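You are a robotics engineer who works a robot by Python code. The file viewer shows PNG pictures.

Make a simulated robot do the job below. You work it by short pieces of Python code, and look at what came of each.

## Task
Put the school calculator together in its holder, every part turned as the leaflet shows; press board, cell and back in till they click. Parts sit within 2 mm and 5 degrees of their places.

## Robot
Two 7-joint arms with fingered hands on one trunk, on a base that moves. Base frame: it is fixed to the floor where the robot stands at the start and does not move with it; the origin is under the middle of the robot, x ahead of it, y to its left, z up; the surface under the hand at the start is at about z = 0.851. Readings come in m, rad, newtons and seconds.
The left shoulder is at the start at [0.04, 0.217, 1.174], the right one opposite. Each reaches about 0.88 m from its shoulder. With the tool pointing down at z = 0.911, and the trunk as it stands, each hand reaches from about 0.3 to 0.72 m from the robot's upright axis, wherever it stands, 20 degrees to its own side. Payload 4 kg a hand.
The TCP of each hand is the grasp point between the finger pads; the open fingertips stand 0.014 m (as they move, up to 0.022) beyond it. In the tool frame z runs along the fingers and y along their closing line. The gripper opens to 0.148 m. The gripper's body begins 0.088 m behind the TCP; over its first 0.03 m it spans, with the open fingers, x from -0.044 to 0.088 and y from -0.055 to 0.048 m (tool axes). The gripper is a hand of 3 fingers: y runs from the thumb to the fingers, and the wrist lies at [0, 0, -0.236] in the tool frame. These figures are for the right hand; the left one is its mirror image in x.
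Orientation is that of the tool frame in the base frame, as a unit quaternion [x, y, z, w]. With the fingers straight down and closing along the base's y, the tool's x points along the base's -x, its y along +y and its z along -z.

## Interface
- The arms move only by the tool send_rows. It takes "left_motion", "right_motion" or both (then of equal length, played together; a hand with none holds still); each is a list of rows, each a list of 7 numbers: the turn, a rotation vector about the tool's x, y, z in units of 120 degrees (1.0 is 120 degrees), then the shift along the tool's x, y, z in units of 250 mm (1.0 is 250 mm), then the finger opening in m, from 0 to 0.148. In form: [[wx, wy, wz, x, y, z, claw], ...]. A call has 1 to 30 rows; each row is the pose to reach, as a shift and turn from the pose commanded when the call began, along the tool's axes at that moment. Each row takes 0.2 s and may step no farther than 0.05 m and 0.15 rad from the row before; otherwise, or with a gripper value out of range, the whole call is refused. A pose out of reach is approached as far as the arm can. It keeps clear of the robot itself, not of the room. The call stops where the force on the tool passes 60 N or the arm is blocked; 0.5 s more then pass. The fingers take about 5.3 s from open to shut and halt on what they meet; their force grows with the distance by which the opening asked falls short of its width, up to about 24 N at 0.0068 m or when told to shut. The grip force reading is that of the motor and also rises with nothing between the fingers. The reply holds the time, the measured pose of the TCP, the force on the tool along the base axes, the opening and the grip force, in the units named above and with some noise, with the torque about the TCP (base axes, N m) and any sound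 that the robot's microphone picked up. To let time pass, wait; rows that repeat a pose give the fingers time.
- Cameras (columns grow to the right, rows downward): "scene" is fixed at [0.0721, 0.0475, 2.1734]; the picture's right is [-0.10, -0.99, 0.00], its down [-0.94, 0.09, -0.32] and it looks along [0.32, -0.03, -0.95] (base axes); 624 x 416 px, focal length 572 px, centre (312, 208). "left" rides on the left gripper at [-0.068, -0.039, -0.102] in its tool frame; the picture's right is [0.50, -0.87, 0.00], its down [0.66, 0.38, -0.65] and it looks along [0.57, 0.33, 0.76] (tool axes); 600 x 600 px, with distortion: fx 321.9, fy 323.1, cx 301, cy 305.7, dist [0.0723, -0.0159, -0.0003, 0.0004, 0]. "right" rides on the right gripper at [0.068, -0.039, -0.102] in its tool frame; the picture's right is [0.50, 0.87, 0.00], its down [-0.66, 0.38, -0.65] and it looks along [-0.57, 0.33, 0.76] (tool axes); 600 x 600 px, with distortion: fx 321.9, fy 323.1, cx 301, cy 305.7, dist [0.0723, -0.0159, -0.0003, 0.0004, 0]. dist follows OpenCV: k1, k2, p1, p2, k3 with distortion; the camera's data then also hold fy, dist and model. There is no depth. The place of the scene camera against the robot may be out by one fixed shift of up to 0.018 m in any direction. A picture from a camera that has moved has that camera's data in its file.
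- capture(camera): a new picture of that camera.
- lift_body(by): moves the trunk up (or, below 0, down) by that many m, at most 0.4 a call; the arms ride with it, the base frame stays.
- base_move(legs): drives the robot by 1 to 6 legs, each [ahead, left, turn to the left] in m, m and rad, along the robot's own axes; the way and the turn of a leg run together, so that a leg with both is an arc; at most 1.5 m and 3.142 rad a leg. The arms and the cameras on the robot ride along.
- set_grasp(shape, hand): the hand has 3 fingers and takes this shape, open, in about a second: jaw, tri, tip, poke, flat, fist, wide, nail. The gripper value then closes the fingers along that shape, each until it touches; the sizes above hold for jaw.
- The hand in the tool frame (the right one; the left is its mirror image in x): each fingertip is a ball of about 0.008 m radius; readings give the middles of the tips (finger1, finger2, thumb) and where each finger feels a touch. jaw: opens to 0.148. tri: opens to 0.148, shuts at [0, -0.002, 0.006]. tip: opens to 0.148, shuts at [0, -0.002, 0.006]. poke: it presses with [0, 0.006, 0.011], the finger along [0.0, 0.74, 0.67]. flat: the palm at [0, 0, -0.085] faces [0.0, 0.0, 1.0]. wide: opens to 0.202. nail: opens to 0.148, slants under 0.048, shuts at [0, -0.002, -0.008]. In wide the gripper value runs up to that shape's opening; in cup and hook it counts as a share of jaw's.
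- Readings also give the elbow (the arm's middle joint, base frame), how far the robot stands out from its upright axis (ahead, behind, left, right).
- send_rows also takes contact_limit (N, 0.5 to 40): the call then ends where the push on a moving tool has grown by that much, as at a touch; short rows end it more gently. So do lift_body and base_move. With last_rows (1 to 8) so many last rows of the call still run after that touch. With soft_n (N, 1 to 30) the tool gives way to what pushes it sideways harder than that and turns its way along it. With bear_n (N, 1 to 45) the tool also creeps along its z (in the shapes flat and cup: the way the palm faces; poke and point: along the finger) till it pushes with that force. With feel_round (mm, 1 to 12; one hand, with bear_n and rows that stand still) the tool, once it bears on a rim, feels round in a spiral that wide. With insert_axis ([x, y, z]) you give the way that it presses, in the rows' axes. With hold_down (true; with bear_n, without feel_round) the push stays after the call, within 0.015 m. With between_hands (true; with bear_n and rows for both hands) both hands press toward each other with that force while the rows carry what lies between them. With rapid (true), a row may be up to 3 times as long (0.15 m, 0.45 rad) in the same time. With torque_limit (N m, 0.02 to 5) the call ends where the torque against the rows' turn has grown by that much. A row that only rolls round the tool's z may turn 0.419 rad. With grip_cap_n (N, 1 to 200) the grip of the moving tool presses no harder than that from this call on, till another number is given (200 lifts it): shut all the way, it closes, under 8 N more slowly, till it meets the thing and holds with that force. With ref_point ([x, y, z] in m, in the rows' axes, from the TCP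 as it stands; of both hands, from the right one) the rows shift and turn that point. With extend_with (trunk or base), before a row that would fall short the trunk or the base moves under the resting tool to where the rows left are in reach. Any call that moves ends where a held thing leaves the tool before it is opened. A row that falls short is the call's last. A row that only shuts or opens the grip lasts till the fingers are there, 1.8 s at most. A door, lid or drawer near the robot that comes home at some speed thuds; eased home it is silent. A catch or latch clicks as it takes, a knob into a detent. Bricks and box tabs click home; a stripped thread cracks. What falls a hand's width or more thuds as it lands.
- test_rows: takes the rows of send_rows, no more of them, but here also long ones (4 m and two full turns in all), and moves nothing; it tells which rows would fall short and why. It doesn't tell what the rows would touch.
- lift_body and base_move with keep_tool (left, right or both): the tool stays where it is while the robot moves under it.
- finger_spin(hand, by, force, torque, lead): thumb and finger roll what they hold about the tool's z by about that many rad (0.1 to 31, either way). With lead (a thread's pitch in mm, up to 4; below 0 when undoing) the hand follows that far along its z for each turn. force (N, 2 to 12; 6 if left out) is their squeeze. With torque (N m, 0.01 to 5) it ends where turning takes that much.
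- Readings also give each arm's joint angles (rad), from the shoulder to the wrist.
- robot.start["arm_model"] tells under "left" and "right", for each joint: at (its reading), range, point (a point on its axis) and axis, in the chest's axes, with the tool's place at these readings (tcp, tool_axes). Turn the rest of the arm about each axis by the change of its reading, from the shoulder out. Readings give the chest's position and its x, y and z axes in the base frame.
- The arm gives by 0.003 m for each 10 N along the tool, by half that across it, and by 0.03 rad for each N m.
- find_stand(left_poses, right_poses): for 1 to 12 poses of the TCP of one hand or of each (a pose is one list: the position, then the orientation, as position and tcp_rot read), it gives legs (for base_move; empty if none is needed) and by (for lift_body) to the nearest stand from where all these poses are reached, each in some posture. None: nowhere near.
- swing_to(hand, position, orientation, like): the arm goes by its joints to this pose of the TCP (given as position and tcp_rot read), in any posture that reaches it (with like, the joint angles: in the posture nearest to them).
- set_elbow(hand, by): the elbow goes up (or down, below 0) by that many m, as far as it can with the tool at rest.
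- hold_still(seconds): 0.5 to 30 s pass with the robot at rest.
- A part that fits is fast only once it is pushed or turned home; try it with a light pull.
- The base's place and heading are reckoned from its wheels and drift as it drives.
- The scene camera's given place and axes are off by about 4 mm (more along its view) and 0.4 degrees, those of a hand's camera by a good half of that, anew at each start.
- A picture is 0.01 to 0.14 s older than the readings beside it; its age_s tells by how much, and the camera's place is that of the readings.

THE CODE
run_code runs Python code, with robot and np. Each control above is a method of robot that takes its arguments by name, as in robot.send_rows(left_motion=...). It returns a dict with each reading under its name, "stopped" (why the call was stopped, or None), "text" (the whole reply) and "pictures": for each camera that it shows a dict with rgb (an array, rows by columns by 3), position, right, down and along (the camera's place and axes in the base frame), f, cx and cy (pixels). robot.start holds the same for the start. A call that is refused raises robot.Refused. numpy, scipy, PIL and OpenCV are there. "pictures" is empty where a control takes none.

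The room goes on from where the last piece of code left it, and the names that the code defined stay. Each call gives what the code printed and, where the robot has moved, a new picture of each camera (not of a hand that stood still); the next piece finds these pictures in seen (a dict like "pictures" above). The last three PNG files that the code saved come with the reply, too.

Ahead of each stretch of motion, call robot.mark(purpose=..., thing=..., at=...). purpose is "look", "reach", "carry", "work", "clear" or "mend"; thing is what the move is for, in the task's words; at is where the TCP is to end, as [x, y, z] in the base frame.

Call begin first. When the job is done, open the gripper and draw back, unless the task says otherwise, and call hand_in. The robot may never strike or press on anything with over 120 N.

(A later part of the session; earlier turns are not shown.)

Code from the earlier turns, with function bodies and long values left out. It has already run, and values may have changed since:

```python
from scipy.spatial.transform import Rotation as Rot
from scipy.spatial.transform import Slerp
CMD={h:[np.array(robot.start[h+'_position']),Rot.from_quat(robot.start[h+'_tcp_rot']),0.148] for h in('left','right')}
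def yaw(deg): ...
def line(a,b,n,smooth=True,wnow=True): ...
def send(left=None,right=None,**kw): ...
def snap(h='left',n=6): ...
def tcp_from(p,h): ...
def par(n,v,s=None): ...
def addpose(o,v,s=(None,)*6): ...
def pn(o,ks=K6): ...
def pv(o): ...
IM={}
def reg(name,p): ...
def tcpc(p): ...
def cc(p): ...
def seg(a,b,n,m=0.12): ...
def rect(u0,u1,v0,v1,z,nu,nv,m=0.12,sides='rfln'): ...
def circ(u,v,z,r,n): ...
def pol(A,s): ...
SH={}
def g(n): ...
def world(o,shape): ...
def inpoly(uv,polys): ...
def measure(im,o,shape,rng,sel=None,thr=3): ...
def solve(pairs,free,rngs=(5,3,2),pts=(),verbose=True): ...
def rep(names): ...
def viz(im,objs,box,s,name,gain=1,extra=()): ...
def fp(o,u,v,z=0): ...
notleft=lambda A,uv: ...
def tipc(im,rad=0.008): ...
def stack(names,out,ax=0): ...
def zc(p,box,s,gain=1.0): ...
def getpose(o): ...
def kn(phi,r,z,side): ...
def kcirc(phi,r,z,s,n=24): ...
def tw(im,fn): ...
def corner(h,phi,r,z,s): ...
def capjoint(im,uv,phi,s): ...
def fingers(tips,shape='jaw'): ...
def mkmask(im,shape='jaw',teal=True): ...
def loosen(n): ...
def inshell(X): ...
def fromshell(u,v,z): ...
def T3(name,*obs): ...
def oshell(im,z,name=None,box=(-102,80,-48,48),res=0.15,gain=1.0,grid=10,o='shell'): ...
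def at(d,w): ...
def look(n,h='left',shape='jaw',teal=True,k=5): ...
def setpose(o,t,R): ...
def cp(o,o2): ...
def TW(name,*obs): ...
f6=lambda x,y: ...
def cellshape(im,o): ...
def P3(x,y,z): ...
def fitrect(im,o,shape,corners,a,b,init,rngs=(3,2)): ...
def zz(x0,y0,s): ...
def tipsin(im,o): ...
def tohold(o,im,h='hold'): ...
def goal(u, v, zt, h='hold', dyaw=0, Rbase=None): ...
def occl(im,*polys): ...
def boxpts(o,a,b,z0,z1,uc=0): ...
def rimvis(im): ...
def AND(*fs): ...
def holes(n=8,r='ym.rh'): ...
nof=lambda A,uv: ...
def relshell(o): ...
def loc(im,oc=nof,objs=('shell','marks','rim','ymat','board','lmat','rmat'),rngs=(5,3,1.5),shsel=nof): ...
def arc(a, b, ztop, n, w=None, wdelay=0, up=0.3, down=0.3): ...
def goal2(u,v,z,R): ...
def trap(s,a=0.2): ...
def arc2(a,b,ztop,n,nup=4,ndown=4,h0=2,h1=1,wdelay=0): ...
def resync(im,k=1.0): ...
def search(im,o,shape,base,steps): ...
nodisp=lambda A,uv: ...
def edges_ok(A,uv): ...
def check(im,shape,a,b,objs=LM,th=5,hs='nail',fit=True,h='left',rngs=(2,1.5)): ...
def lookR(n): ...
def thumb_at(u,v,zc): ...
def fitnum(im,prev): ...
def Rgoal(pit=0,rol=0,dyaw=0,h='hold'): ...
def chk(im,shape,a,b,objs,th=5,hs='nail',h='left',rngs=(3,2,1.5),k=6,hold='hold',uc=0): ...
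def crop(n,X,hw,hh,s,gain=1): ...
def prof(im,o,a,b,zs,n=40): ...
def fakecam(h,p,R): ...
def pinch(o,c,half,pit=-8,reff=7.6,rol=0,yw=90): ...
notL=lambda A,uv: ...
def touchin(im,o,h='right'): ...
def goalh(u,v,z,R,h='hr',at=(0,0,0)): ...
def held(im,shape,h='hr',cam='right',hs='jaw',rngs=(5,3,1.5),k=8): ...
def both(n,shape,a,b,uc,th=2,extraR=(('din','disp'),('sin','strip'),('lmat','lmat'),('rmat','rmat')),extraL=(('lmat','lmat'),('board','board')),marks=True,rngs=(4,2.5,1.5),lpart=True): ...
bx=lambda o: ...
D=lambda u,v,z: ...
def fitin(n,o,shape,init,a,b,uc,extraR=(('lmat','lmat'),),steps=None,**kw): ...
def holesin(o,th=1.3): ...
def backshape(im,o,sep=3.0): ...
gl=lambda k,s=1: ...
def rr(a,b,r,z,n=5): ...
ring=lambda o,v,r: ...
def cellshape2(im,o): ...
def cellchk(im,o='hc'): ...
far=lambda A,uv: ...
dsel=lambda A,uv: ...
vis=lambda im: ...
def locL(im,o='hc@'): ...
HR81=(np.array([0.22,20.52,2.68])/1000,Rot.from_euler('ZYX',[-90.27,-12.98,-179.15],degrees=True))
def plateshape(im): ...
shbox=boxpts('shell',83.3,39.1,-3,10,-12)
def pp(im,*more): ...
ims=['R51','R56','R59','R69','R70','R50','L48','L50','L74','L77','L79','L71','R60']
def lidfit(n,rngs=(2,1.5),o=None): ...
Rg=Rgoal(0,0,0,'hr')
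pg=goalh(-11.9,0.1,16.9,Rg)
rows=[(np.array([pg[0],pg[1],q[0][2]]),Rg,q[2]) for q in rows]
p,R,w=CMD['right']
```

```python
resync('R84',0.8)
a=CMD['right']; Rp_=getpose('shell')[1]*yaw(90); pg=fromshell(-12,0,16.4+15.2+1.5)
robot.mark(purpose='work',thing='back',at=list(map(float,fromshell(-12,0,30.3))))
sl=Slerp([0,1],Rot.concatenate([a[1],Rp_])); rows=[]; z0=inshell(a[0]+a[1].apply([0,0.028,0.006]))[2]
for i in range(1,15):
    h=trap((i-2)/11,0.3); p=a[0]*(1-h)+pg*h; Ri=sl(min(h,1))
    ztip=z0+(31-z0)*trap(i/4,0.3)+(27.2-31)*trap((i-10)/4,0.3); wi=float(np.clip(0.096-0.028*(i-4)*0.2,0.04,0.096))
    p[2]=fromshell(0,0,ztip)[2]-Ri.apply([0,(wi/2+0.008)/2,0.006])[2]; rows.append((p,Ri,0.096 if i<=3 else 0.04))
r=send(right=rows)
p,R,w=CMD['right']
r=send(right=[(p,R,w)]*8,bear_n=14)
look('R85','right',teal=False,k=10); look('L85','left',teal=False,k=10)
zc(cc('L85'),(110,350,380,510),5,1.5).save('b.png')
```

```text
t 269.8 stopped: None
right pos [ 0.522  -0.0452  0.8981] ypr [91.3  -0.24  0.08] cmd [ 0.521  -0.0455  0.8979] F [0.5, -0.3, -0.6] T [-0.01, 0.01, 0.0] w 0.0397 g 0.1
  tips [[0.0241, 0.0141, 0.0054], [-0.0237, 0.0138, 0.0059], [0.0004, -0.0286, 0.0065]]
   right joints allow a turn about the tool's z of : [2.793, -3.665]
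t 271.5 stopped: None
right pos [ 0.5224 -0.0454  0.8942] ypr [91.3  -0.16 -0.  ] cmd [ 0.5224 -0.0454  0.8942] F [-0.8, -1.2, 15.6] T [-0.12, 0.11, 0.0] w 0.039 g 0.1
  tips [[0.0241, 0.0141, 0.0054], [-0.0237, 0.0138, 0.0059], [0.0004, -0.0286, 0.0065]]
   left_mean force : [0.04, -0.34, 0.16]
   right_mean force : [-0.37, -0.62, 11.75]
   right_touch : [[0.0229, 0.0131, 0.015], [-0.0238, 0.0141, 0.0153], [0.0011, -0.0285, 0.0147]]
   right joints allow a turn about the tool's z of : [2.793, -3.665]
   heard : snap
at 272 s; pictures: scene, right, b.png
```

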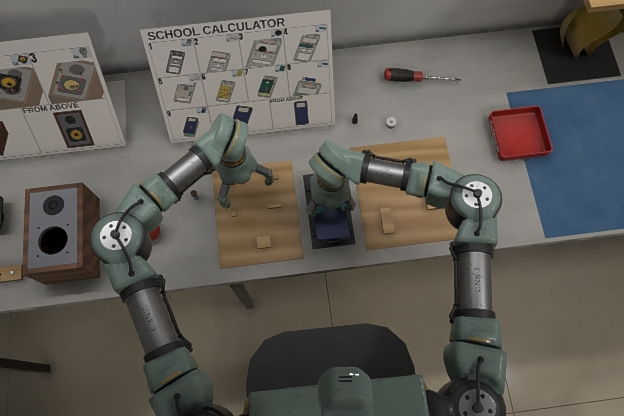

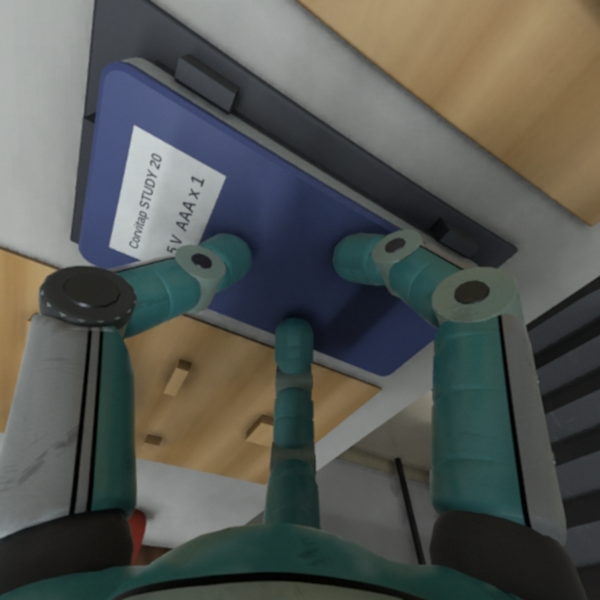

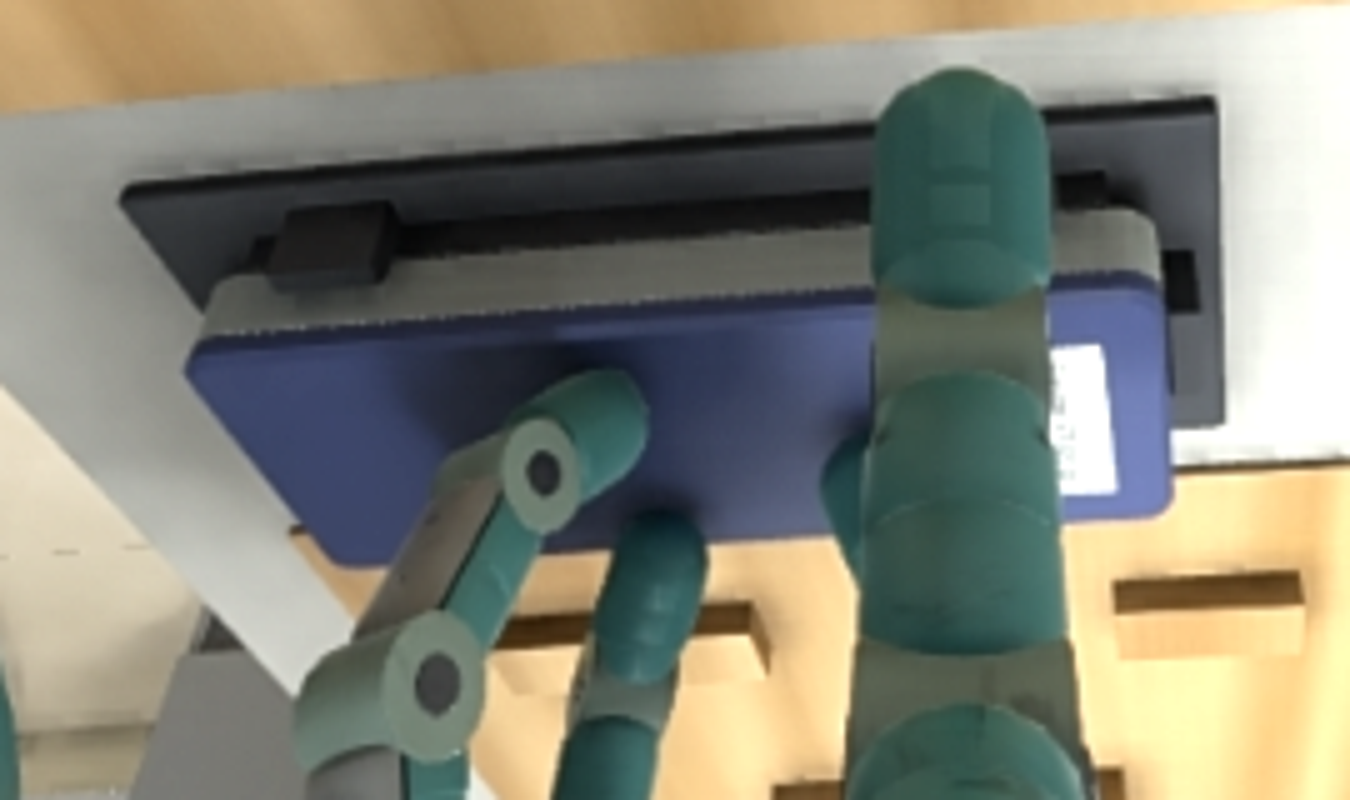

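```python
CMD['right'][0]=CMD['right'][0]+P3(0,0,-4)
robot.mark(purpose='clear',thing='back',at=[0.50,-0.235,0.975])
r=send(right=arc2(CMD['right'],(P3(500,-235,975),yaw(80),0.12),0.975,15,nup=10,ndown=3,h0=2,h1=0,wdelay=2))
look('R86','right',teal=False,k=10); look('L86','left',teal=False,k=10)
setpose('kin2',fromshell(-12,0.1,15.3),getpose('shell')[1]); tohold('kin2','R86','hr')
lidfit(86)
stack([zc(cc('L84'),(130,375,360,475),6,1.5),zc(cc('L85'),(130,375,360,475),6,1.5),zc(cc('L86'),(130,375,360,475),6,1.5)],'b.png')
s=snap('scene',8); stack([zc(IM['S0'],(0,0,624,330),2),zc(s,(0,0,624,330),2)],'c.png')
```

```text
t 275.6 stopped: None
right pos [ 0.5    -0.2333  0.9725] ypr [80.02  0.16 -0.01] cmd [ 0.5   -0.235  0.975] F [-0.2, -0.4, 0.3] T [-0.01, -0.06, -0.02] w 0.1177 g 0.0
  tips [[0.0587, 0.0339, 0.0064], [-0.0589, 0.0326, 0.0064], [0.0003, -0.0678, 0.006]]
   right joints allow a turn about the tool's z of : [2.967, -3.665]
R86/plate:R86 n=45 med=0.08; R86/lmat n=13 med=0.09
L86/plate:L86 n=46 med=0.10; L86/lmat n=75 med=0.20; L86/rim n=0 med=-1.00
prior hold [-11.79  -0.98  15.92  -0.    -0.02   0.03]
R86/plate:R86 n=44 med=0.08; R86/lmat n=13 med=0.08; L86/plate:L86 n=46 med=0.11; L86/lmat n=75 med=0.20; L86/rim n=0 med=-1.00; R86/back:R86:hr@R86 n=107 med=0.21; L86/back:L86:hr@R86 n=88 med=0.14
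hr.x=-190.44(0.34), hr.y=11.15(0.09), hr.z=92.13(0.25), hr.yaw=-101.35(0.12), hr.pit=0.04(0.09), hr.rol=-179.93(0.11)
R86.x=0.08(0.39), R86.y=-1.23(0.27), R86.z=0.30(0.37), R86.yaw=0.03(0.09), R86.pit=-0.07(0.08), R86.rol=0.08(0.05)
both [-11.79   0.    15.24  -0.12  -0.08   0.01] [[-71.3, -239.7, 86.1], [-46.9, -124.6, 85.9], [39.9, -202.4, 86.3]]
at 276 s; pictures: scene, right, a.png, b.png, c.png
```

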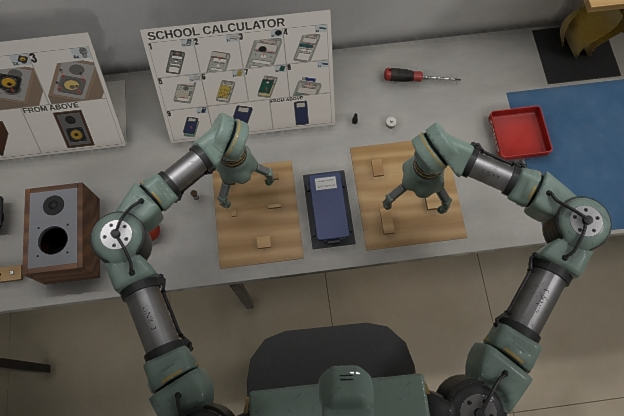

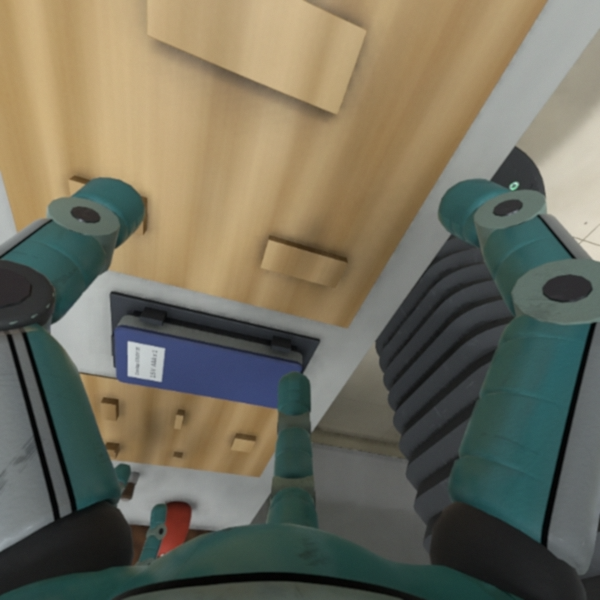

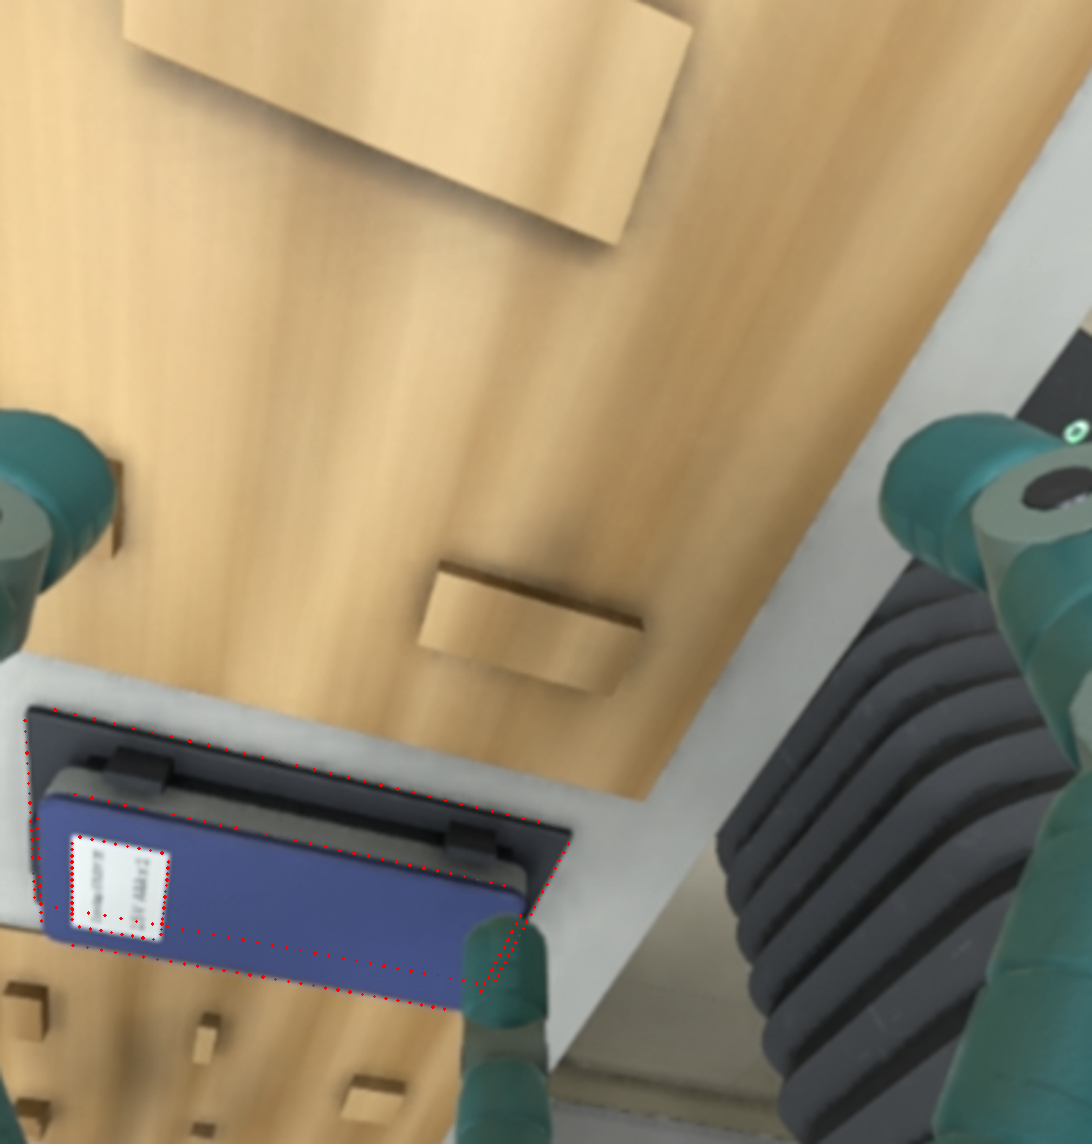

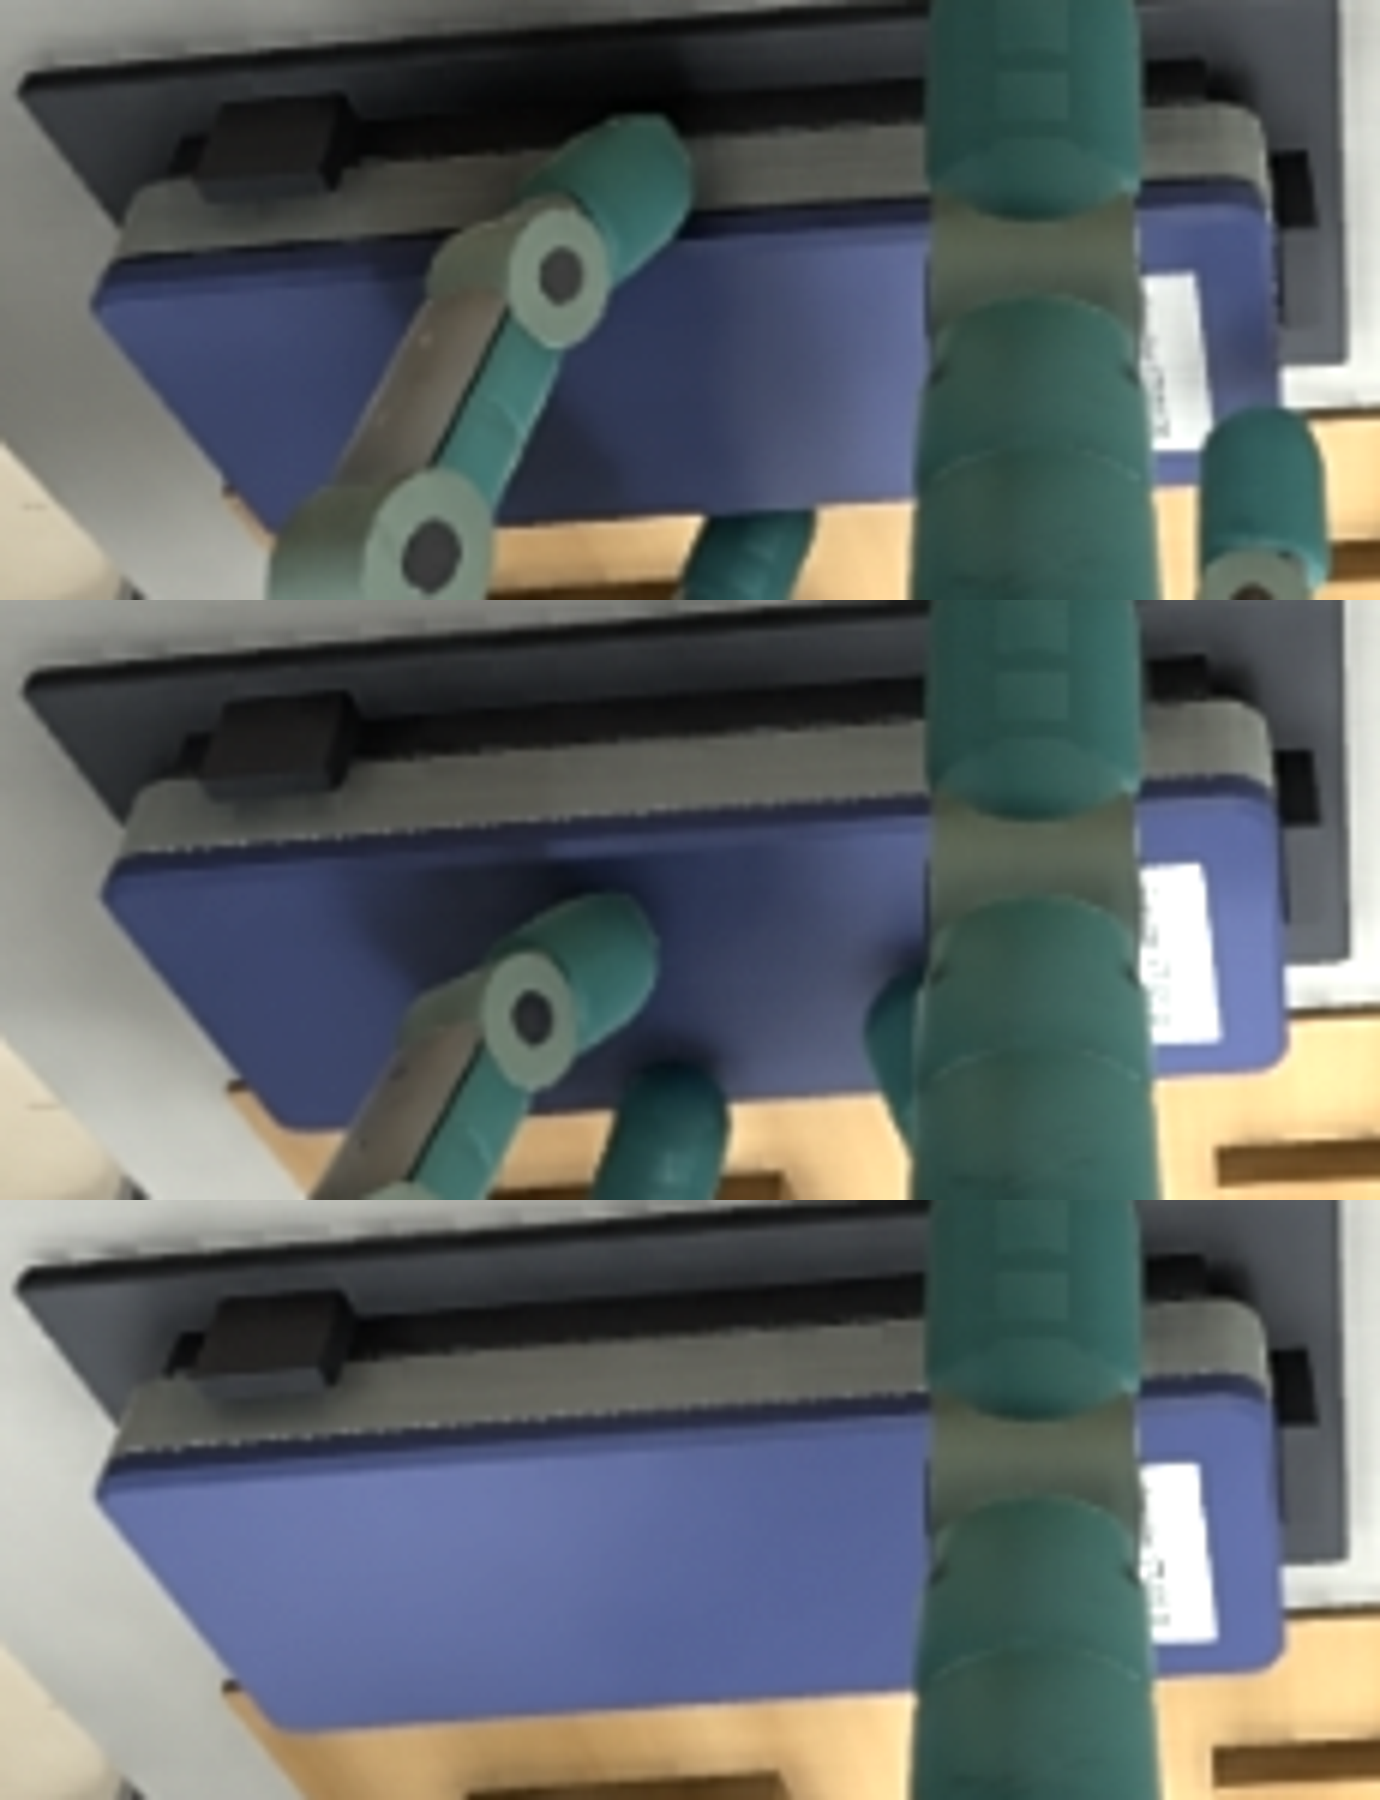

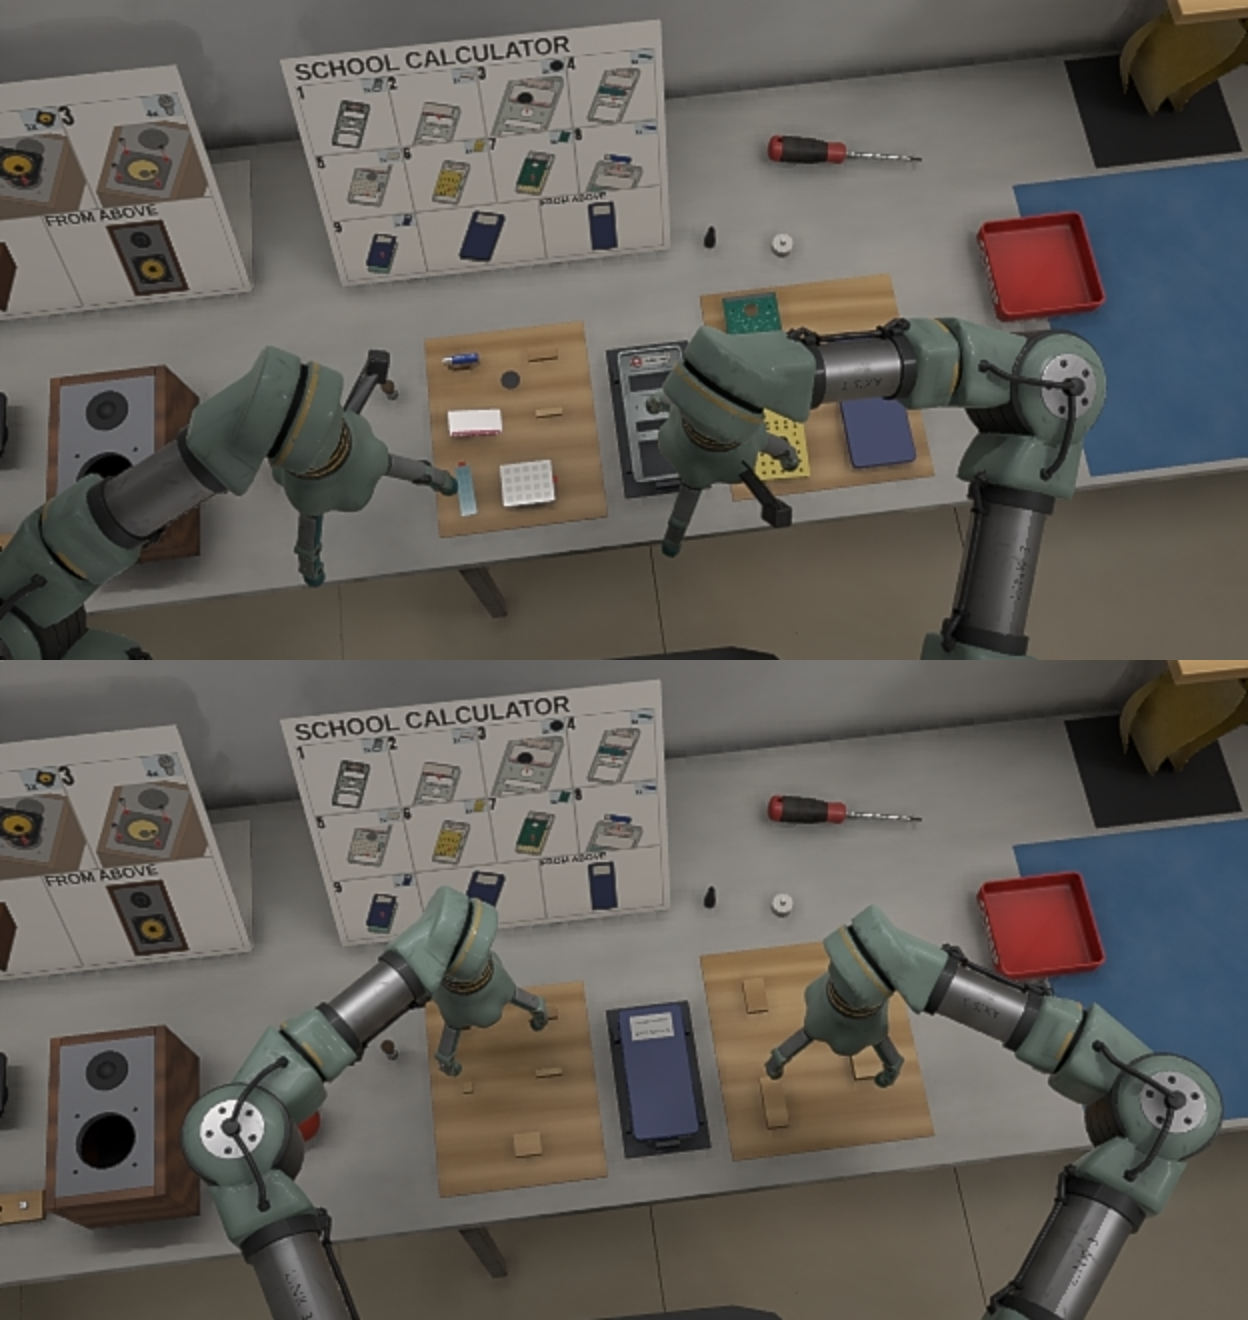

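Request:
hand_in()

```text
Handed in.
```

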